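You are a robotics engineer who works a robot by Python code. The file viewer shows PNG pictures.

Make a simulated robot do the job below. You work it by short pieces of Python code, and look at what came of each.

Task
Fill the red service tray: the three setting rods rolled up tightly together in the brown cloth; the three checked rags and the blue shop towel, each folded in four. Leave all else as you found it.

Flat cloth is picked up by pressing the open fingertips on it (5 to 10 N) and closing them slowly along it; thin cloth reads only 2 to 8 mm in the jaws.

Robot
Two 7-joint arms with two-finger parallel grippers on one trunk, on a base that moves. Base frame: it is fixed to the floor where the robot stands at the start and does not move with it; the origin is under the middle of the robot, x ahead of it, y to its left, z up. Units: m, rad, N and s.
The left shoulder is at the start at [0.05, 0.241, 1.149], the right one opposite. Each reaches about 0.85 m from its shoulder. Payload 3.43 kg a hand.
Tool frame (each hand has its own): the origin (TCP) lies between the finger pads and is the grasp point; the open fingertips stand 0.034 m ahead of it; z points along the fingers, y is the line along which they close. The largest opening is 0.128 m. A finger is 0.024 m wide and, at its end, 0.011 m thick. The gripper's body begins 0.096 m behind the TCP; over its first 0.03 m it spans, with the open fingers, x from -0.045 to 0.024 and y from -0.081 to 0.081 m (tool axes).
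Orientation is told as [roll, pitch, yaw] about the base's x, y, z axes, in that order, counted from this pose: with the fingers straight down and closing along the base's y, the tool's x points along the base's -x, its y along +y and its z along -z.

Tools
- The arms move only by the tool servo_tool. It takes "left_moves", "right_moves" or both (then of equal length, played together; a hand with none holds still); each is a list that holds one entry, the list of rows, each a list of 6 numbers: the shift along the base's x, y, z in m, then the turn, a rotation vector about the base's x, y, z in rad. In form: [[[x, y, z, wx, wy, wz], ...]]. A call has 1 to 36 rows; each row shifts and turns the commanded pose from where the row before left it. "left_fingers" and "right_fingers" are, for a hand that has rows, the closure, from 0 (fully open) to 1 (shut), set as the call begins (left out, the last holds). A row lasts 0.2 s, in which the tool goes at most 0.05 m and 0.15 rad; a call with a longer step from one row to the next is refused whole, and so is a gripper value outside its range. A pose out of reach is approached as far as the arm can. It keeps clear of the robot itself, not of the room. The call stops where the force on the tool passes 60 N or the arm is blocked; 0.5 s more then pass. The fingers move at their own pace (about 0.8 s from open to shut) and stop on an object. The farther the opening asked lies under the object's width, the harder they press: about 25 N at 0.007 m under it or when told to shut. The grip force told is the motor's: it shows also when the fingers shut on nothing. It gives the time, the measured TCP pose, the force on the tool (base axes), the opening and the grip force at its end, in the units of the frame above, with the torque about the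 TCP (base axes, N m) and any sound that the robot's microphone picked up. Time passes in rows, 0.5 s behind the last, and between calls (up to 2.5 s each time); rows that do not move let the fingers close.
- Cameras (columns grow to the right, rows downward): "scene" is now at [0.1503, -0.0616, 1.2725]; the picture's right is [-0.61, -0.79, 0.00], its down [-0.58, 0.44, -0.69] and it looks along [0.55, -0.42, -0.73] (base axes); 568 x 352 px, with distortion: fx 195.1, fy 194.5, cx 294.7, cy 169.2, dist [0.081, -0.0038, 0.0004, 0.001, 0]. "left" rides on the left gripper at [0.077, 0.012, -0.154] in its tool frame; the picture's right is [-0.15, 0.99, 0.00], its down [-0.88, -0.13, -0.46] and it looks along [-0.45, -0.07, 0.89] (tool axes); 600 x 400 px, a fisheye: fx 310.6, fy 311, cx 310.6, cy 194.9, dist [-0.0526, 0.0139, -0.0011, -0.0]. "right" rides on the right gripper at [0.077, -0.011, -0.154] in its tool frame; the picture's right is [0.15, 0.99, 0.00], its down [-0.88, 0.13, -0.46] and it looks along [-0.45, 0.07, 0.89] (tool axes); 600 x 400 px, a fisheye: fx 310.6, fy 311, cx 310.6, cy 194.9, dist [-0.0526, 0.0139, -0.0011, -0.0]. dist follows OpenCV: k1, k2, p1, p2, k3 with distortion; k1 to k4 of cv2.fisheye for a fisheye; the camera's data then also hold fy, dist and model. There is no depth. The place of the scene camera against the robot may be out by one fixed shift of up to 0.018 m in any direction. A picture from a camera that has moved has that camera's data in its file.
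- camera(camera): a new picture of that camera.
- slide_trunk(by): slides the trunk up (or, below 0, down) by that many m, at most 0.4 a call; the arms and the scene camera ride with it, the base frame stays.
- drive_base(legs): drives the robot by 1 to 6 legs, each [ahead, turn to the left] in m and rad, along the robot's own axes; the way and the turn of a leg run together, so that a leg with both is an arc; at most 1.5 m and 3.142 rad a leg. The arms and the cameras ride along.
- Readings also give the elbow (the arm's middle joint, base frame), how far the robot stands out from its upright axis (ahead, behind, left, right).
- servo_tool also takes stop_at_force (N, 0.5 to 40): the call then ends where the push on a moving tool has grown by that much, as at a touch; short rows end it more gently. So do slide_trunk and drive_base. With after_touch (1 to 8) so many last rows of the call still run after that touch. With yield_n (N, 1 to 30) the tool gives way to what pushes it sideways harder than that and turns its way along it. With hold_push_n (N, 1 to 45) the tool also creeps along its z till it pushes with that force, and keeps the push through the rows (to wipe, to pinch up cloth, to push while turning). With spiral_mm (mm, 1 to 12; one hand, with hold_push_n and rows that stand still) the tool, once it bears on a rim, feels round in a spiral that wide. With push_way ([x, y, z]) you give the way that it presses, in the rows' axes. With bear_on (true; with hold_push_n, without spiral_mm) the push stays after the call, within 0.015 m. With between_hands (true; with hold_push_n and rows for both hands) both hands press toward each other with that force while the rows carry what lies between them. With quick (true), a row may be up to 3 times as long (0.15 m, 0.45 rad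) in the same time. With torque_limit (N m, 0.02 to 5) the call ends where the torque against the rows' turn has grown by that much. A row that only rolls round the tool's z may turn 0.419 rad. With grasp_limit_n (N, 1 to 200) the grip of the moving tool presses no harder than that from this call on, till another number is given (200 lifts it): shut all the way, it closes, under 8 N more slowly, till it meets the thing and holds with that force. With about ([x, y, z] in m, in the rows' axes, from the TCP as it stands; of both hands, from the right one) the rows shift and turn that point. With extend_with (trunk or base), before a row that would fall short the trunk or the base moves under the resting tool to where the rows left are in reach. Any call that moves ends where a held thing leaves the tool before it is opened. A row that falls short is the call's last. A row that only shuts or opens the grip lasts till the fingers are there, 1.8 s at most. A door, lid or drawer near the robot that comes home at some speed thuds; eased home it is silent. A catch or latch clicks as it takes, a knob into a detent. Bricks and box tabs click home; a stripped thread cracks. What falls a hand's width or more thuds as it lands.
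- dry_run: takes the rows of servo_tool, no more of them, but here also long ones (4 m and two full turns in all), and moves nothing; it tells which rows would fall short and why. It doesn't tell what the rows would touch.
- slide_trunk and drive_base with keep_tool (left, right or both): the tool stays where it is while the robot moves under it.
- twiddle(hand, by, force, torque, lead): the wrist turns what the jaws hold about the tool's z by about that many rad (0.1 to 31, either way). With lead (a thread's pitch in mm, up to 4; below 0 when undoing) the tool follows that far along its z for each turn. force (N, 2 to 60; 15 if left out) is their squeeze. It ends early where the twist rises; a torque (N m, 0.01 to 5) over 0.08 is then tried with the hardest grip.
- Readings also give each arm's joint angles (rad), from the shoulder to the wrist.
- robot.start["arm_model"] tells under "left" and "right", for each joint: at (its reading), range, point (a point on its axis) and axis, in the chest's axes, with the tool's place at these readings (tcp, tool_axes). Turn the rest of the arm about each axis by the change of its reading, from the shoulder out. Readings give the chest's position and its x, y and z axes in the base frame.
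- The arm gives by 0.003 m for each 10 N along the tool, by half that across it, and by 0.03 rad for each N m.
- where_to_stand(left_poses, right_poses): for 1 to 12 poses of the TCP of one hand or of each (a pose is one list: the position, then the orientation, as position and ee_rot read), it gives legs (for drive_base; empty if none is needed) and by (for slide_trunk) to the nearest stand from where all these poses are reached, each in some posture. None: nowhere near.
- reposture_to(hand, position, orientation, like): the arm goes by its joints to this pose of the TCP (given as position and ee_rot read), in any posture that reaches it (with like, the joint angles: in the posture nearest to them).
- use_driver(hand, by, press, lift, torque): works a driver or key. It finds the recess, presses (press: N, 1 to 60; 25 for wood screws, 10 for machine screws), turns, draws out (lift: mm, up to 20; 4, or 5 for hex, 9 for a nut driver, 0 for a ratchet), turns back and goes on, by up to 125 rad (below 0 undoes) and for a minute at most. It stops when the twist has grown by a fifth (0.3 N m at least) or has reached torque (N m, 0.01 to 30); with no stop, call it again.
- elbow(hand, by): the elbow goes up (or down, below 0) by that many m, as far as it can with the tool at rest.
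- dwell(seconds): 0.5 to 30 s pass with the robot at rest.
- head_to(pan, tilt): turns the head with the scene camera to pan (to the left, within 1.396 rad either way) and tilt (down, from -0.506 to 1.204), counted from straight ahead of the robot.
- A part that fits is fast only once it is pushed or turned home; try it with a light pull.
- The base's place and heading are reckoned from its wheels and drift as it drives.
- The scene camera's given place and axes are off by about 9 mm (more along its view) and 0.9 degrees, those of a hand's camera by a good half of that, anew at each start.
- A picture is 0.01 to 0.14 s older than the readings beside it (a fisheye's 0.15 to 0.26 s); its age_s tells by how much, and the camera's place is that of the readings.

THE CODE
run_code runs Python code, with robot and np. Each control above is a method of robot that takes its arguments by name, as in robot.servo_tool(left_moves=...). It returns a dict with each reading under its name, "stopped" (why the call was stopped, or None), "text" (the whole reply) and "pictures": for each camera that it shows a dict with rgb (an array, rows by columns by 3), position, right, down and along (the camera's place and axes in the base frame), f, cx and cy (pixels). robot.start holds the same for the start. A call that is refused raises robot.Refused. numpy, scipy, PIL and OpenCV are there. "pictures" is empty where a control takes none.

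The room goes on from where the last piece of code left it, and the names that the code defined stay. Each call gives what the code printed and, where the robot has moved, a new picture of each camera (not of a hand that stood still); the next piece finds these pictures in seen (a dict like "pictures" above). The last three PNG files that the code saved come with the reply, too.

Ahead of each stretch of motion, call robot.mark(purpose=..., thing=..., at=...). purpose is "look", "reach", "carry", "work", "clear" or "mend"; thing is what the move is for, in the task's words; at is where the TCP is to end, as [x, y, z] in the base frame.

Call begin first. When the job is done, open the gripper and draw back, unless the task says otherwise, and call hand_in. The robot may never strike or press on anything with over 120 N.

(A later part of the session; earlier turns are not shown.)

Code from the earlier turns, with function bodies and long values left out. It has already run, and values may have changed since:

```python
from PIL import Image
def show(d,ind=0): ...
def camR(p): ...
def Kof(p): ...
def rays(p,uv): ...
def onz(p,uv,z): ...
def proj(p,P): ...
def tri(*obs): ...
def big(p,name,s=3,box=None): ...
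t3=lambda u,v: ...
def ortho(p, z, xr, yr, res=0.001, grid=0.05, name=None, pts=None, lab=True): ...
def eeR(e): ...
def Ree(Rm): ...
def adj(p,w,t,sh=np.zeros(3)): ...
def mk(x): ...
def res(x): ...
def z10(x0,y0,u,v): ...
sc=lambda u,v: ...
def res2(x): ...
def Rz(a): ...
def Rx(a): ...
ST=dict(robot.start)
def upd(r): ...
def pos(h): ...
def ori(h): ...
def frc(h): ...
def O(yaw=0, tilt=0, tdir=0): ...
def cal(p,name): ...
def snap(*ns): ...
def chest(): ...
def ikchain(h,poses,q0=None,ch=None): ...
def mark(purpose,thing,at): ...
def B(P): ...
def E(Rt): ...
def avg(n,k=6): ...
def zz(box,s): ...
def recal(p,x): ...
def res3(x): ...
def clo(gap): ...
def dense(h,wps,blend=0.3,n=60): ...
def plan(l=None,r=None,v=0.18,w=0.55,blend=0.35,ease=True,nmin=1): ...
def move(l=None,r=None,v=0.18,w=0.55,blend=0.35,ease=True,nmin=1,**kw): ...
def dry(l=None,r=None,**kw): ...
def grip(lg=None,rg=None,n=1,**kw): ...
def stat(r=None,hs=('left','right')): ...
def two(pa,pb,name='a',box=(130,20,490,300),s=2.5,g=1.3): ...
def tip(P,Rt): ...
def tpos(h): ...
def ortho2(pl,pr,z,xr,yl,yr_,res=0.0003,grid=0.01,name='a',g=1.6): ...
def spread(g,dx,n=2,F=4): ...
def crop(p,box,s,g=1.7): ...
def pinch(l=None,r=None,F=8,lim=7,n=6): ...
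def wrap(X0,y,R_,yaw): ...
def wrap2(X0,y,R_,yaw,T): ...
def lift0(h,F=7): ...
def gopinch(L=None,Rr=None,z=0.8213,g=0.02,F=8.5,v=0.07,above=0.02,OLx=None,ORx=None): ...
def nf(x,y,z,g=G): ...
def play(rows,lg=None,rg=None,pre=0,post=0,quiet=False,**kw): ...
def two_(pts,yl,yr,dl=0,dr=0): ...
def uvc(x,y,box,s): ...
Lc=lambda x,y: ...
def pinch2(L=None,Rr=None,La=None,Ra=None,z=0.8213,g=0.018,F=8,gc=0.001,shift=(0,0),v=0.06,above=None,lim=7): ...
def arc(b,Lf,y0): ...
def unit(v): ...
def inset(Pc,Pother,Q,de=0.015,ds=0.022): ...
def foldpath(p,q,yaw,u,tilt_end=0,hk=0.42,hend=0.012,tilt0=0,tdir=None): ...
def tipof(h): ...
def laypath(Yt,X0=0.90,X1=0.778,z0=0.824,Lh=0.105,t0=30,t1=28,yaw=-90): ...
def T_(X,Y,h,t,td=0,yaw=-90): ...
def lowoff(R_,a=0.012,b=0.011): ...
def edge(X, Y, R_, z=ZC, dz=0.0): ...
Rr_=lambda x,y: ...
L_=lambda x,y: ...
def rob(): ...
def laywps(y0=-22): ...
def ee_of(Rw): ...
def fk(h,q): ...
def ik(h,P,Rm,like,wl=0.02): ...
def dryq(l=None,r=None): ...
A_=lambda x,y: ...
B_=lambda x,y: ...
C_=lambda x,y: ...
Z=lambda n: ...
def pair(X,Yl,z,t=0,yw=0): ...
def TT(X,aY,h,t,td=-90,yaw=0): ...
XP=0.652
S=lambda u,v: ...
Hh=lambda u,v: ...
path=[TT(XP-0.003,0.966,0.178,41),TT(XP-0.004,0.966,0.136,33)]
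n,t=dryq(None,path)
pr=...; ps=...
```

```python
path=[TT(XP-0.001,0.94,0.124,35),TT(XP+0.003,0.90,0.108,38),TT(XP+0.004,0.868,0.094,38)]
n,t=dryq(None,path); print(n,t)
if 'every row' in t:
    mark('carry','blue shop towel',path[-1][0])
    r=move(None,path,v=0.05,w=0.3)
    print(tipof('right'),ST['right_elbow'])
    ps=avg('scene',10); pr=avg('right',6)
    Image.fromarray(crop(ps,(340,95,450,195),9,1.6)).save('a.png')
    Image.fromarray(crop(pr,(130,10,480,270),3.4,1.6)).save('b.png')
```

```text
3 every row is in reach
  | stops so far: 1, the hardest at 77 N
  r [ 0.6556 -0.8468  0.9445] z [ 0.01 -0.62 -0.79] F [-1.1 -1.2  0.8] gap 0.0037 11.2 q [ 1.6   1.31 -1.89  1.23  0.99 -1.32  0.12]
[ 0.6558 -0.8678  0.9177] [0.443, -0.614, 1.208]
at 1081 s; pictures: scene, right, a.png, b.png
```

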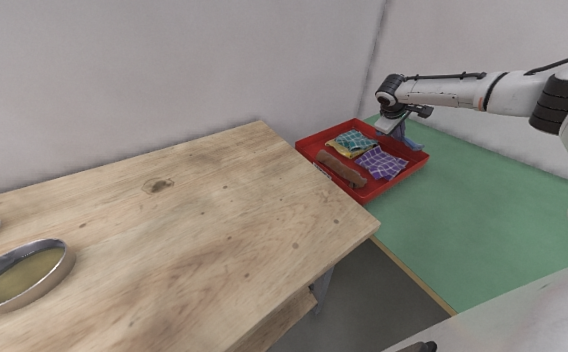

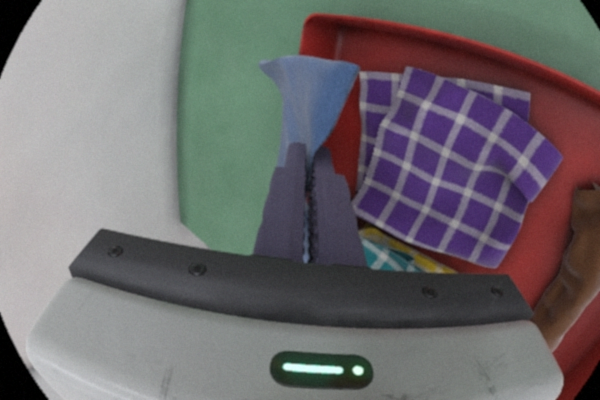

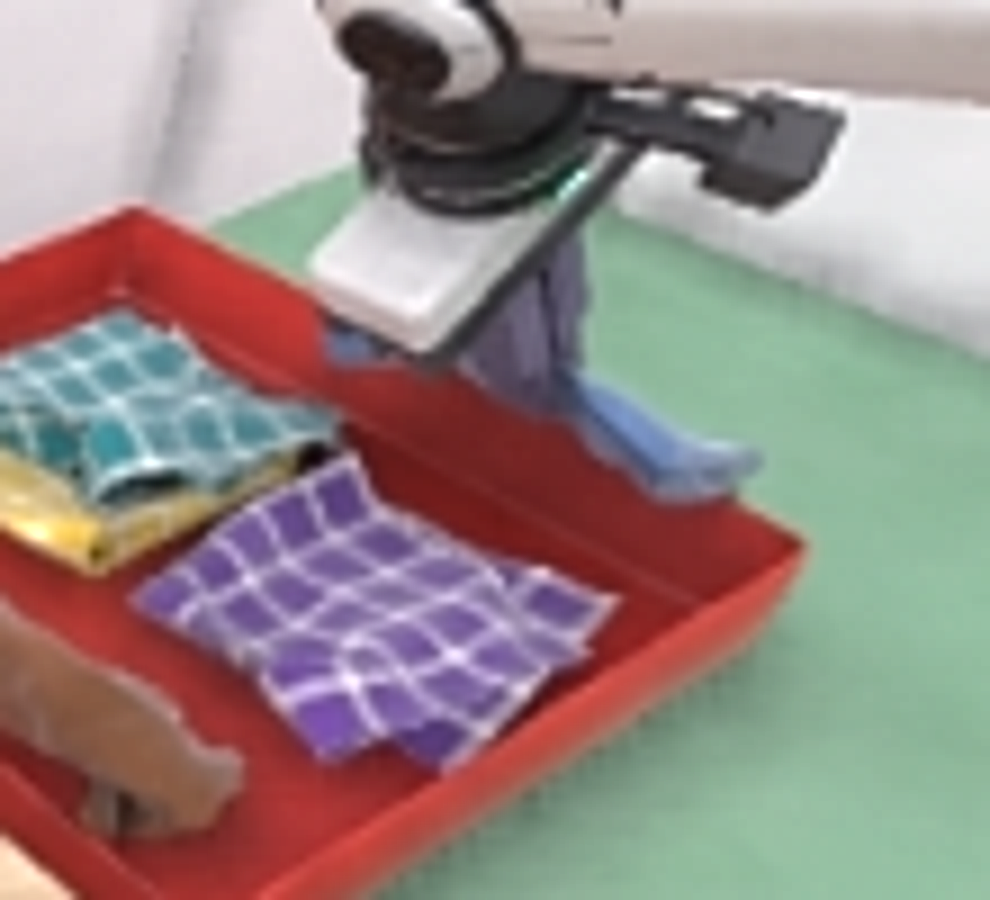

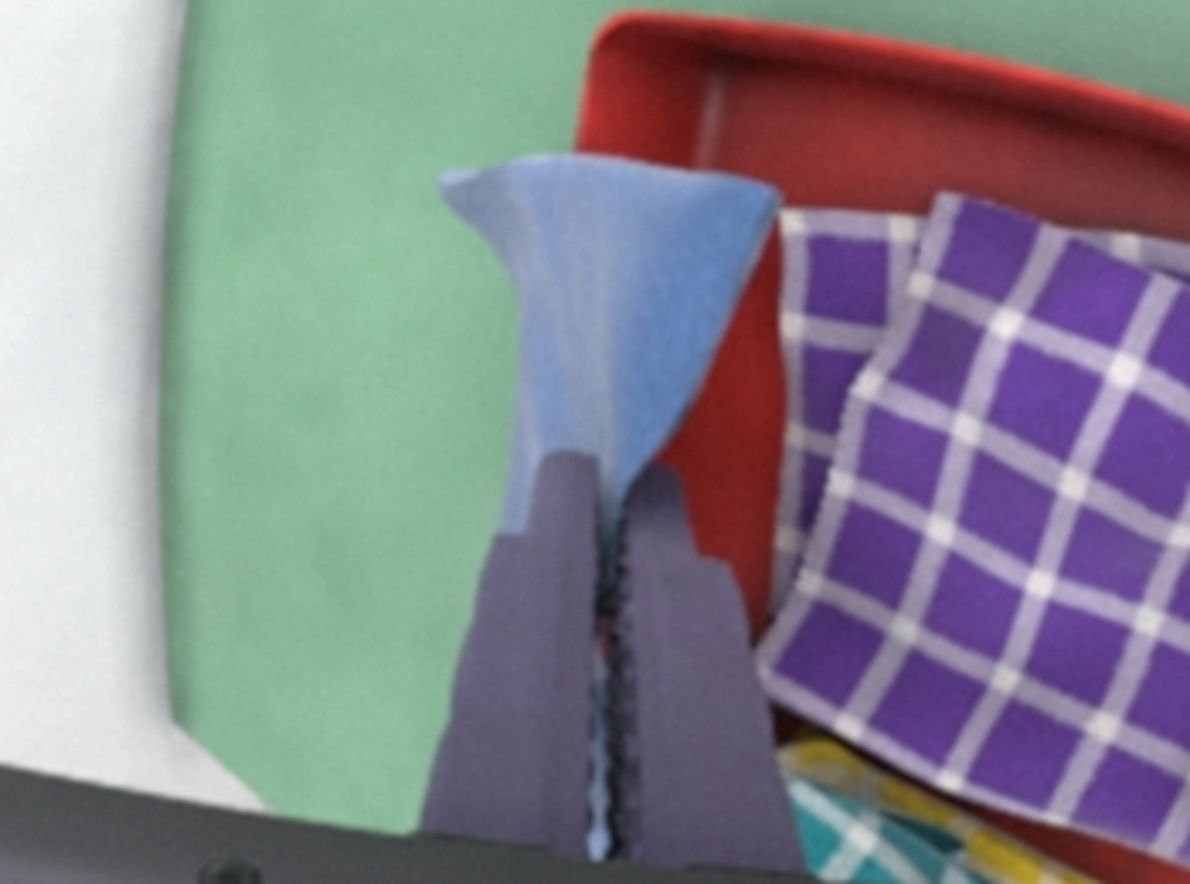

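```python
XP=0.655
path=[TT(XP,0.835,0.08,35),TT(XP,0.80,0.064,32),TT(XP,0.775,0.046,30),TT(XP,0.760,0.032,28)]
n,t=dryq(None,path); print(n,t)
if 'every row' in t:
    mark('carry','blue shop towel',path[-1][0])
    r=move(None,path,v=0.06,w=0.3)
    print(tipof('right'),ST['right_elbow'])
    ps=avg('scene',10); pr=avg('right',6)
    Image.fromarray(crop(ps,(320,105,440,205),8,1.5)).save('a.png')
    Image.fromarray(crop(pr,(80,0,480,270),3,1.6)).save('b.png')
    ortho(pr,0.838,(0.52,0.80),(-0.96,-0.64),0.0004,0.02,'c')
```

```text
3 every row is in reach
  | stops so far: 1, the hardest at 77 N
  r [ 0.6552 -0.7443  0.8865] z [-0.   -0.47 -0.88] F [-0.2  0.1  0.1] gap 0.0037 11.8 q [ 1.58  1.28 -1.95  1.42  1.14 -1.32  0.32]
[ 0.6551 -0.7602  0.8565] [0.452, -0.609, 1.201]
at 1084 s; pictures: scene, right, a.png, b.png, c.png
```

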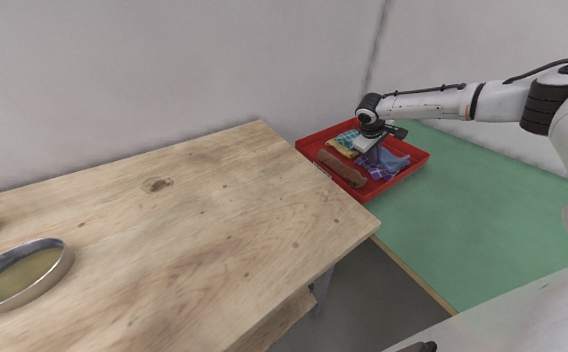

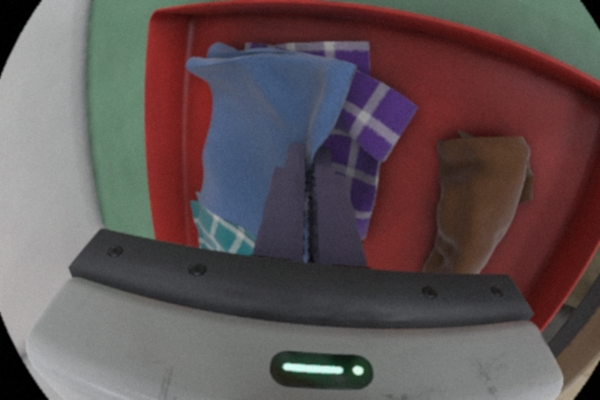

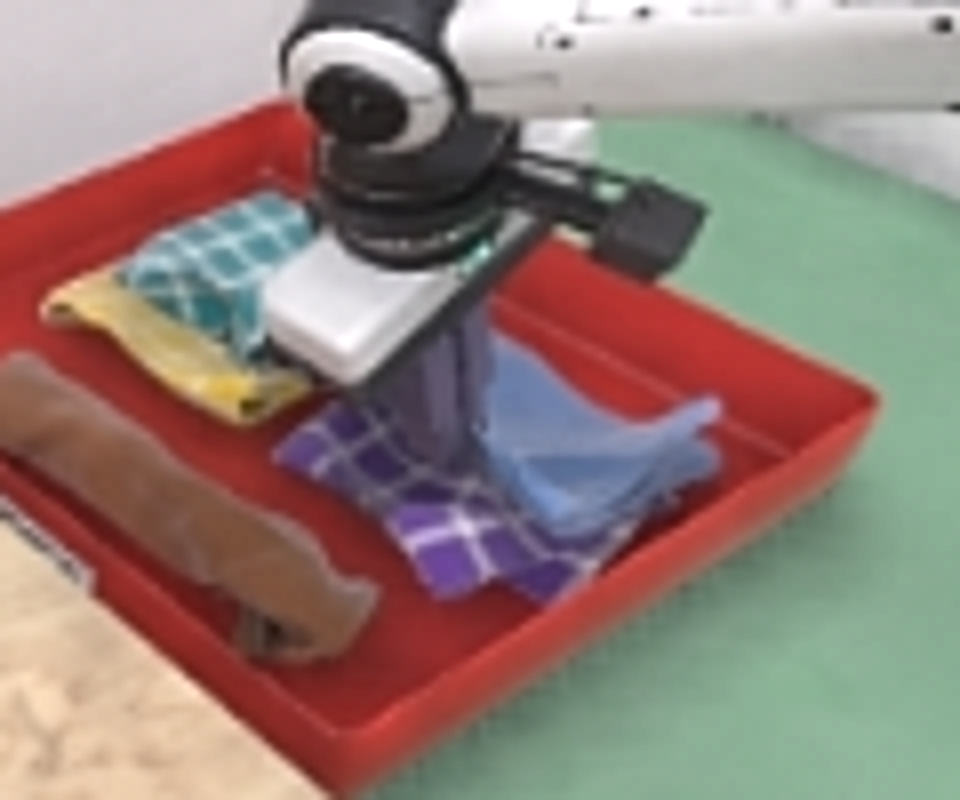

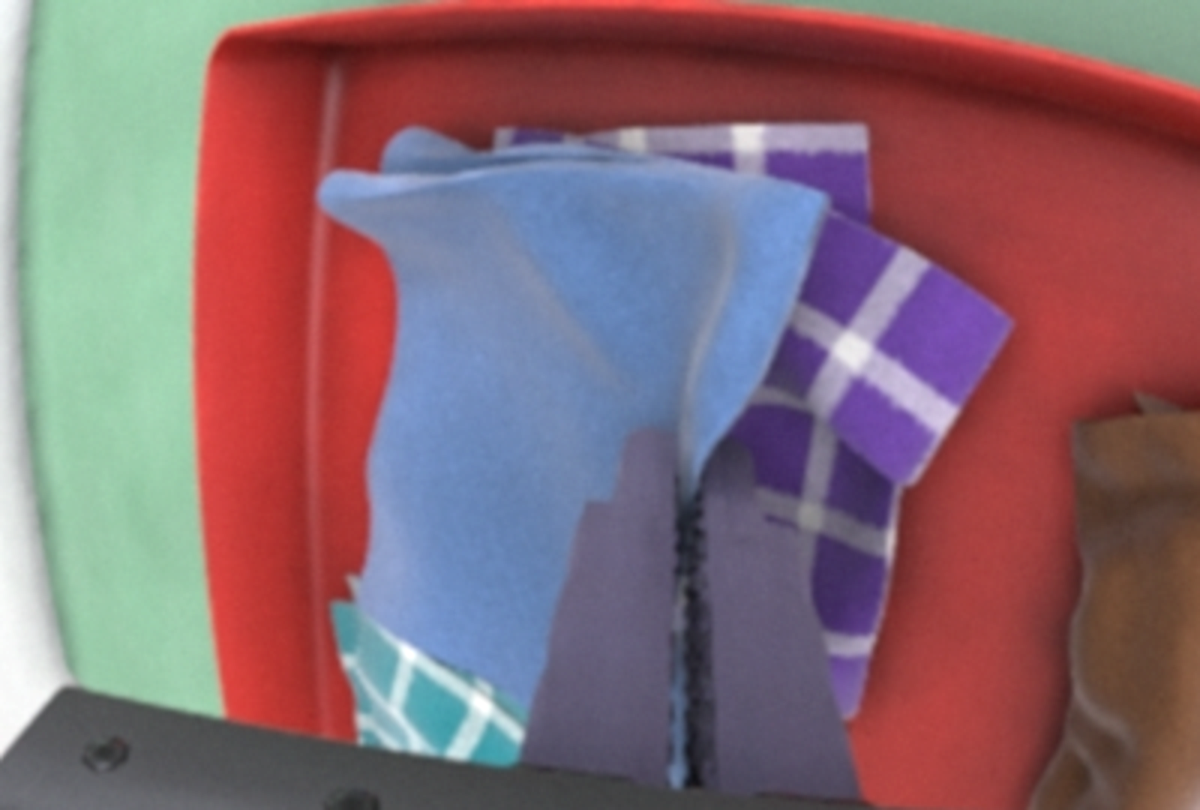

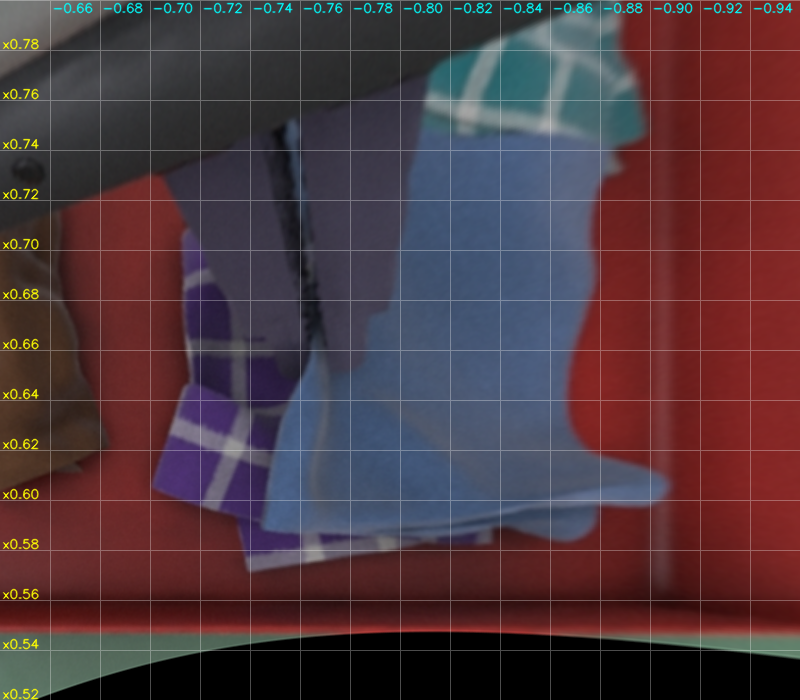

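```python
path=[TT(XP,0.748,0.037,28),TT(XP,0.726,0.052,27),TT(XP,0.708,0.085,25),TT(XP-0.005,0.70,0.135,22)]
n,t=dryq(None,path); print(n,t)
if 'every row' in t:
    mark('clear','blue shop towel',path[-1][0])
    r=move(None,path,v=0.07,w=0.3,rg=0.028,pre=2,grasp_limit_n=200)
    print(tipof('right'),ST['right_elbow'])
    ps=avg('scene',10); pr=avg('right',6)
    Image.fromarray(crop(ps,(290,105,440,215),7,1.5)).save('a.png')
    Image.fromarray(crop(pr,(80,0,480,270),3,1.6)).save('b.png')
    ortho(pr,0.845,(0.52,0.80),(-0.96,-0.64),0.0004,0.02,'c')
```

```text
3 every row is in reach
  | stops so far: 1, the hardest at 77 N
  r [ 0.6499 -0.687   0.9904] z [-0.   -0.37 -0.93] F [-0.6  0.5 -0.6] gap 0.0276 0.0 q [ 1.75  1.35 -1.78  1.6   1.24 -1.64  0.28]
[ 0.6499 -0.6997  0.9588] [0.434, -0.618, 1.219]
at 1087 s; pictures: scene, right, a.png, b.png, c.png
```

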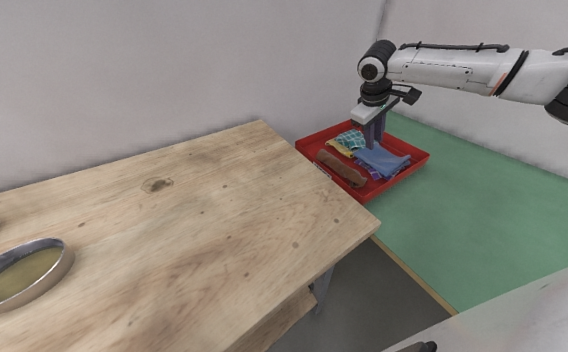

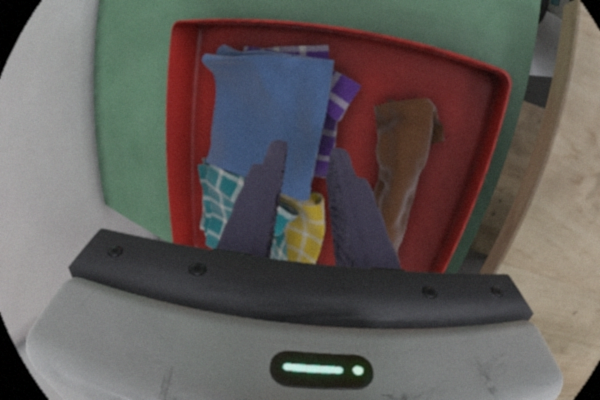

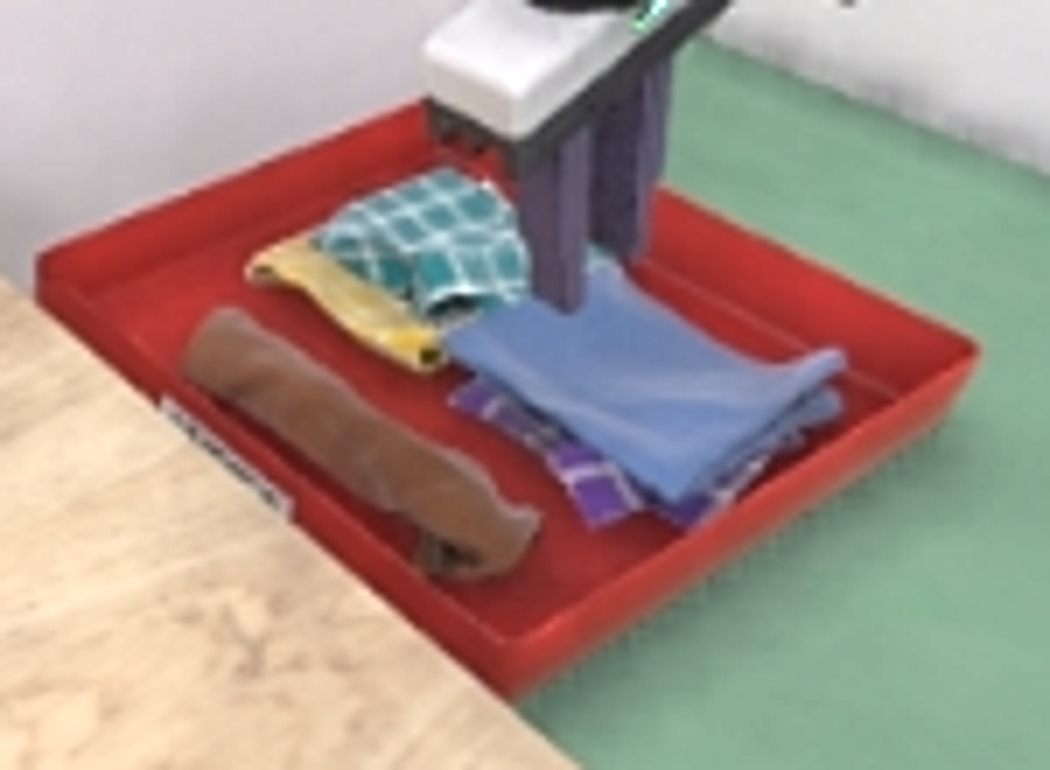

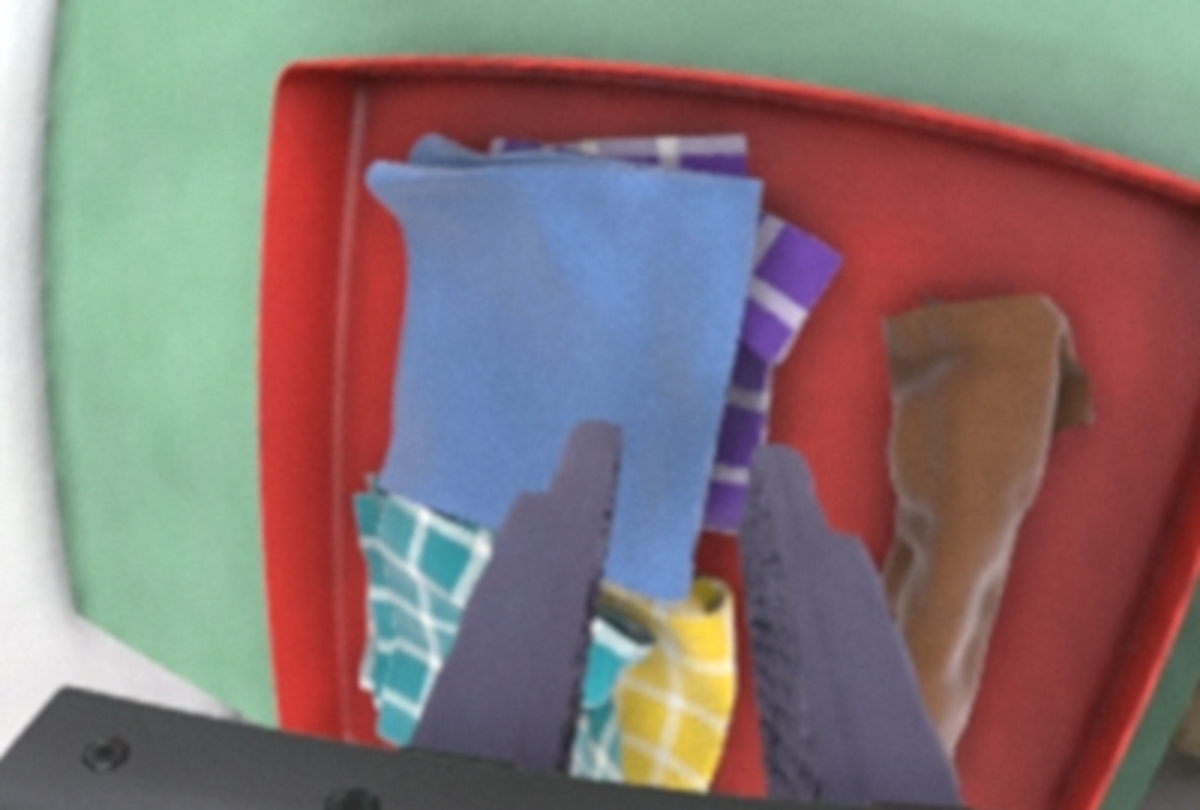

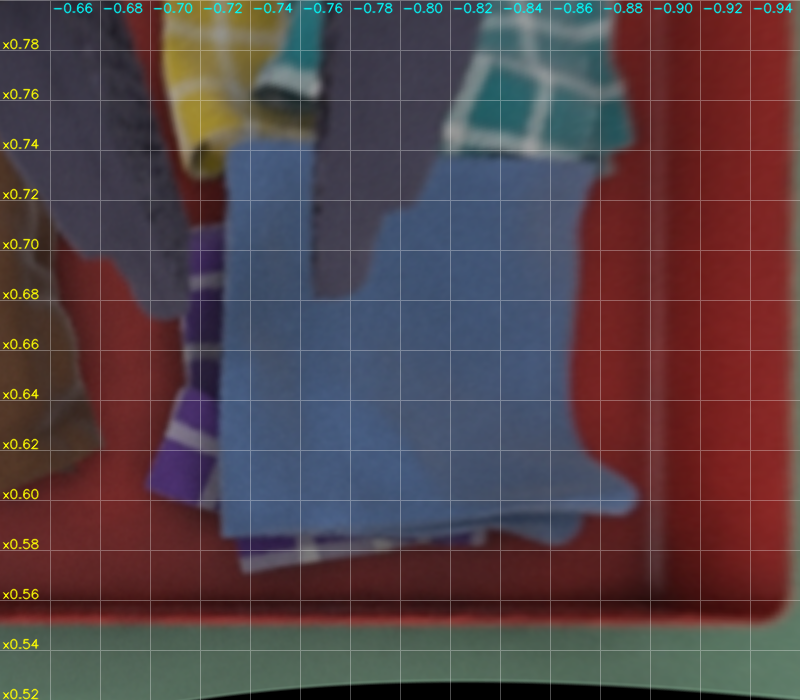

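```python
path=[TT(0.62,0.62,0.195,18),TT(0.565,0.50,0.21,10,-70,10)]
n,t=dryq(None,path); print(n,t)
if 'every row' in t:
    mark('clear','red service tray',path[-1][0])
    rows=plan(None,path,v=0.18,w=0.5)
    rows['left']=np.zeros_like(rows['right'])
    r=play(rows,lg=0.128,rg=0.128)
    print(tipof('right'),ST['right_elbow'])
    ps=avg('scene',12); pr=avg('right',6)
    Image.fromarray(crop(ps,(290,105,440,215),7,1.4)).save('a.png')
    big(pr,'b',1.8)
    ortho(ps,0.845,(0.50,0.97),(-0.99,-0.52),0.0005,0.05,'c')
```

```text
5 every row is in reach
  | stops so far: 1, the hardest at 77 N
  r [ 0.5631 -0.4944  1.0675] z [ 0.06 -0.17 -0.98] F [-0.3  0.8 -0.4] gap 0.1281 0.0 q [ 1.93  1.36 -1.63  2.19  1.64 -1.86  0.67]
  l [0.4992 0.0659 1.0206] z [ 0.17  0.   -0.99] F [-0.6 -1.2  1.8] gap 0.1281 0.0 q [ 1.5   0.95 -1.27  2.51  1.57 -1.74  0.1 ]
[ 0.5651 -0.5003  1.0341] [0.425, -0.621, 1.235]
at 1089 s; pictures: scene, right, left, a.png, b.png, c.png
```

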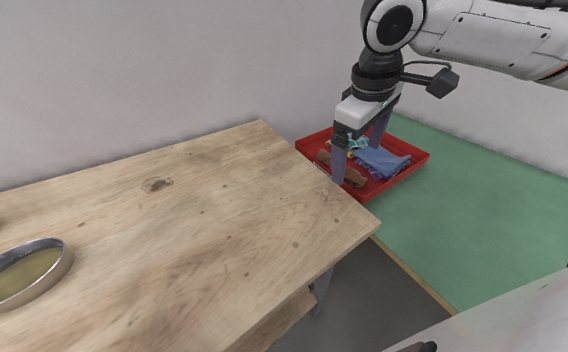

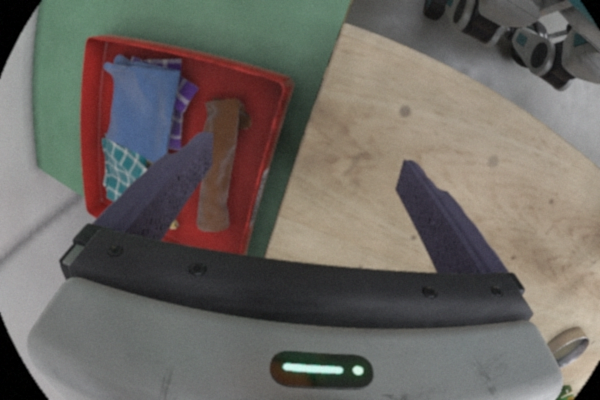

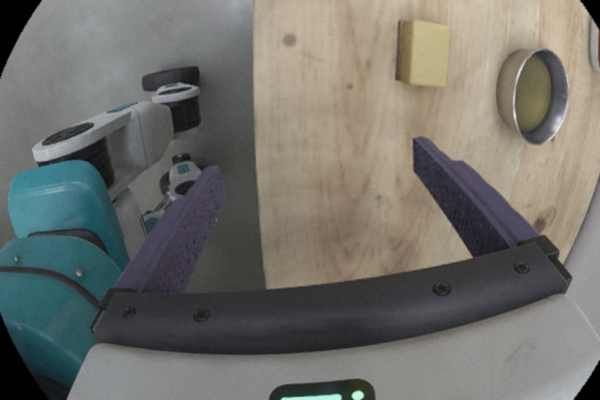

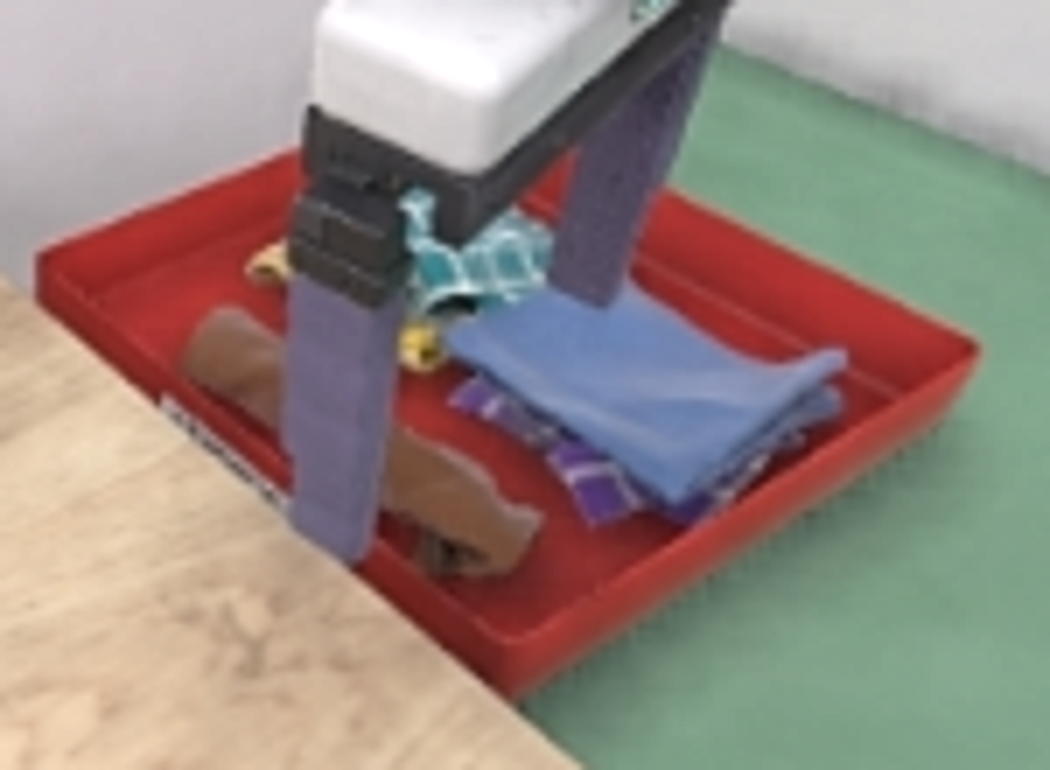

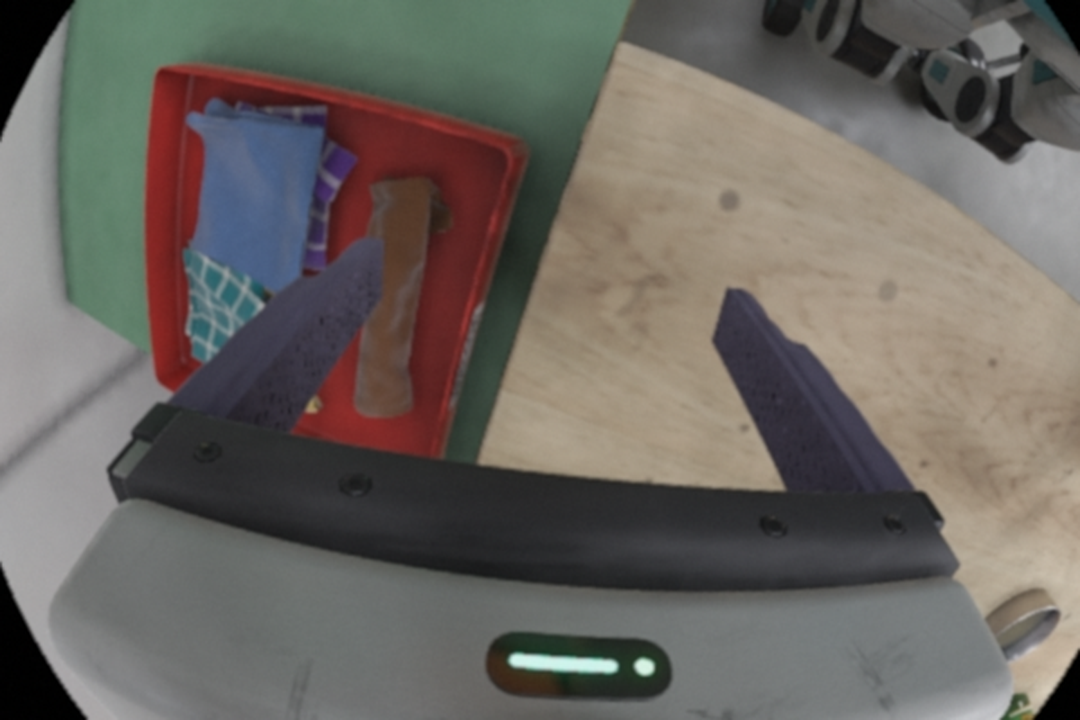

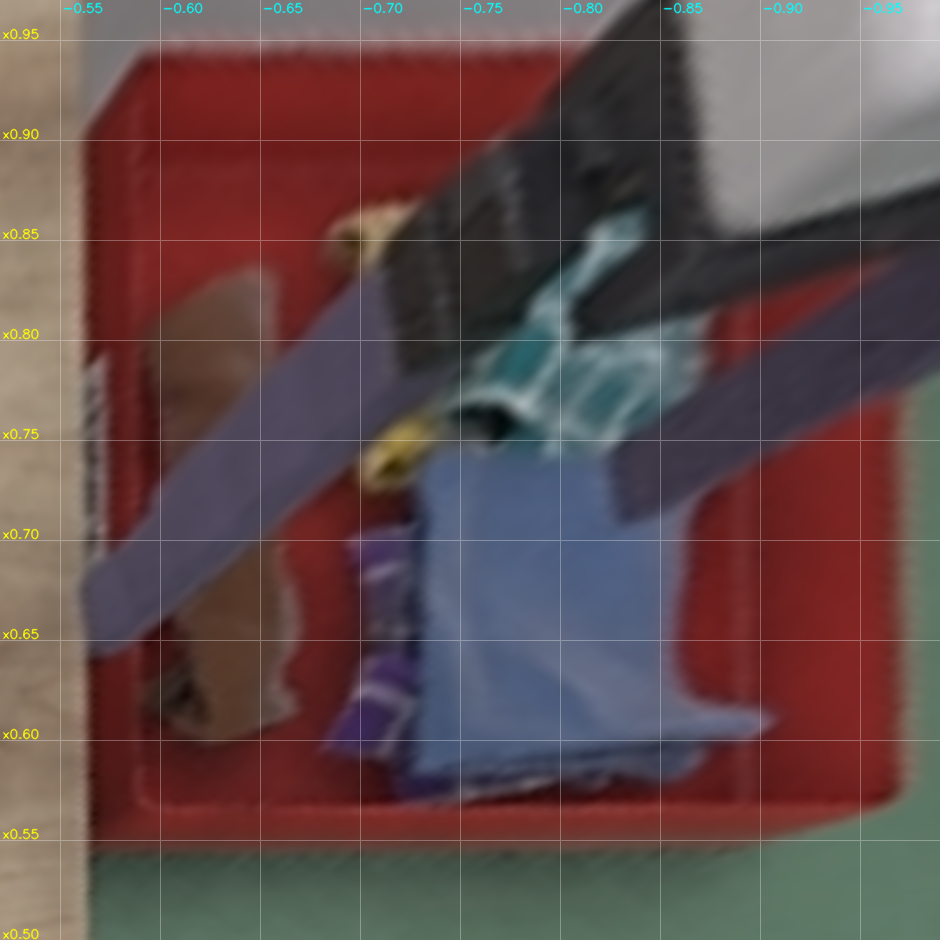

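```python
pr=avg('right',12)
Image.fromarray(crop(pr,(70,25,310,265),4.4,1.7)).save('a.png')
ortho(pr,0.85,(0.55,0.88),(-0.74,-0.56),0.0004,0.02,'b')
```

```text
at 1089 s; pictures: a.png, b.png
```

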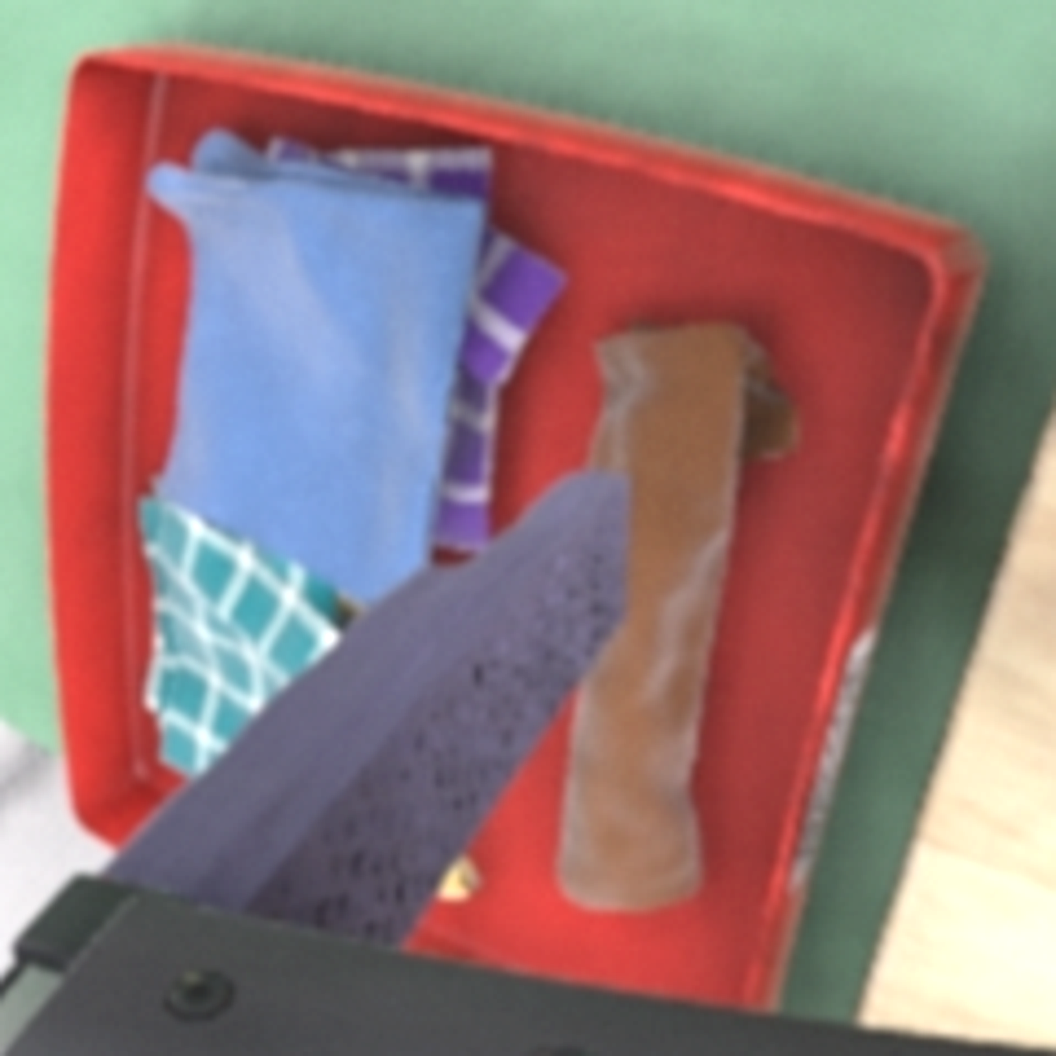

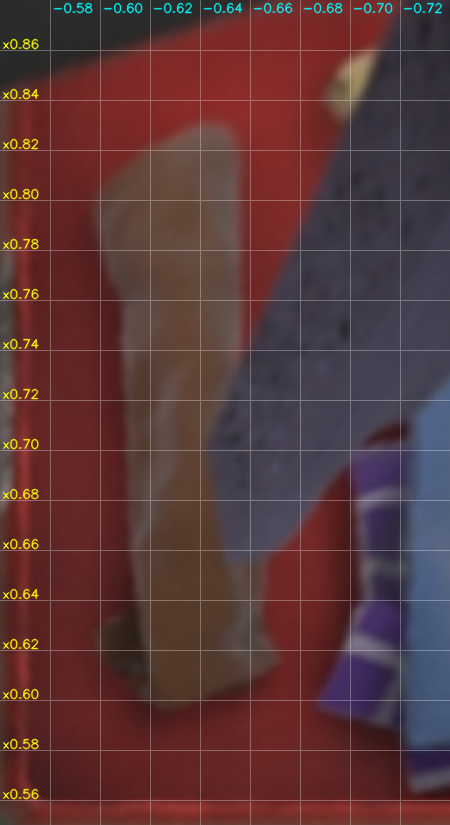

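Request:
hand_in()

```text
Handed in.
```

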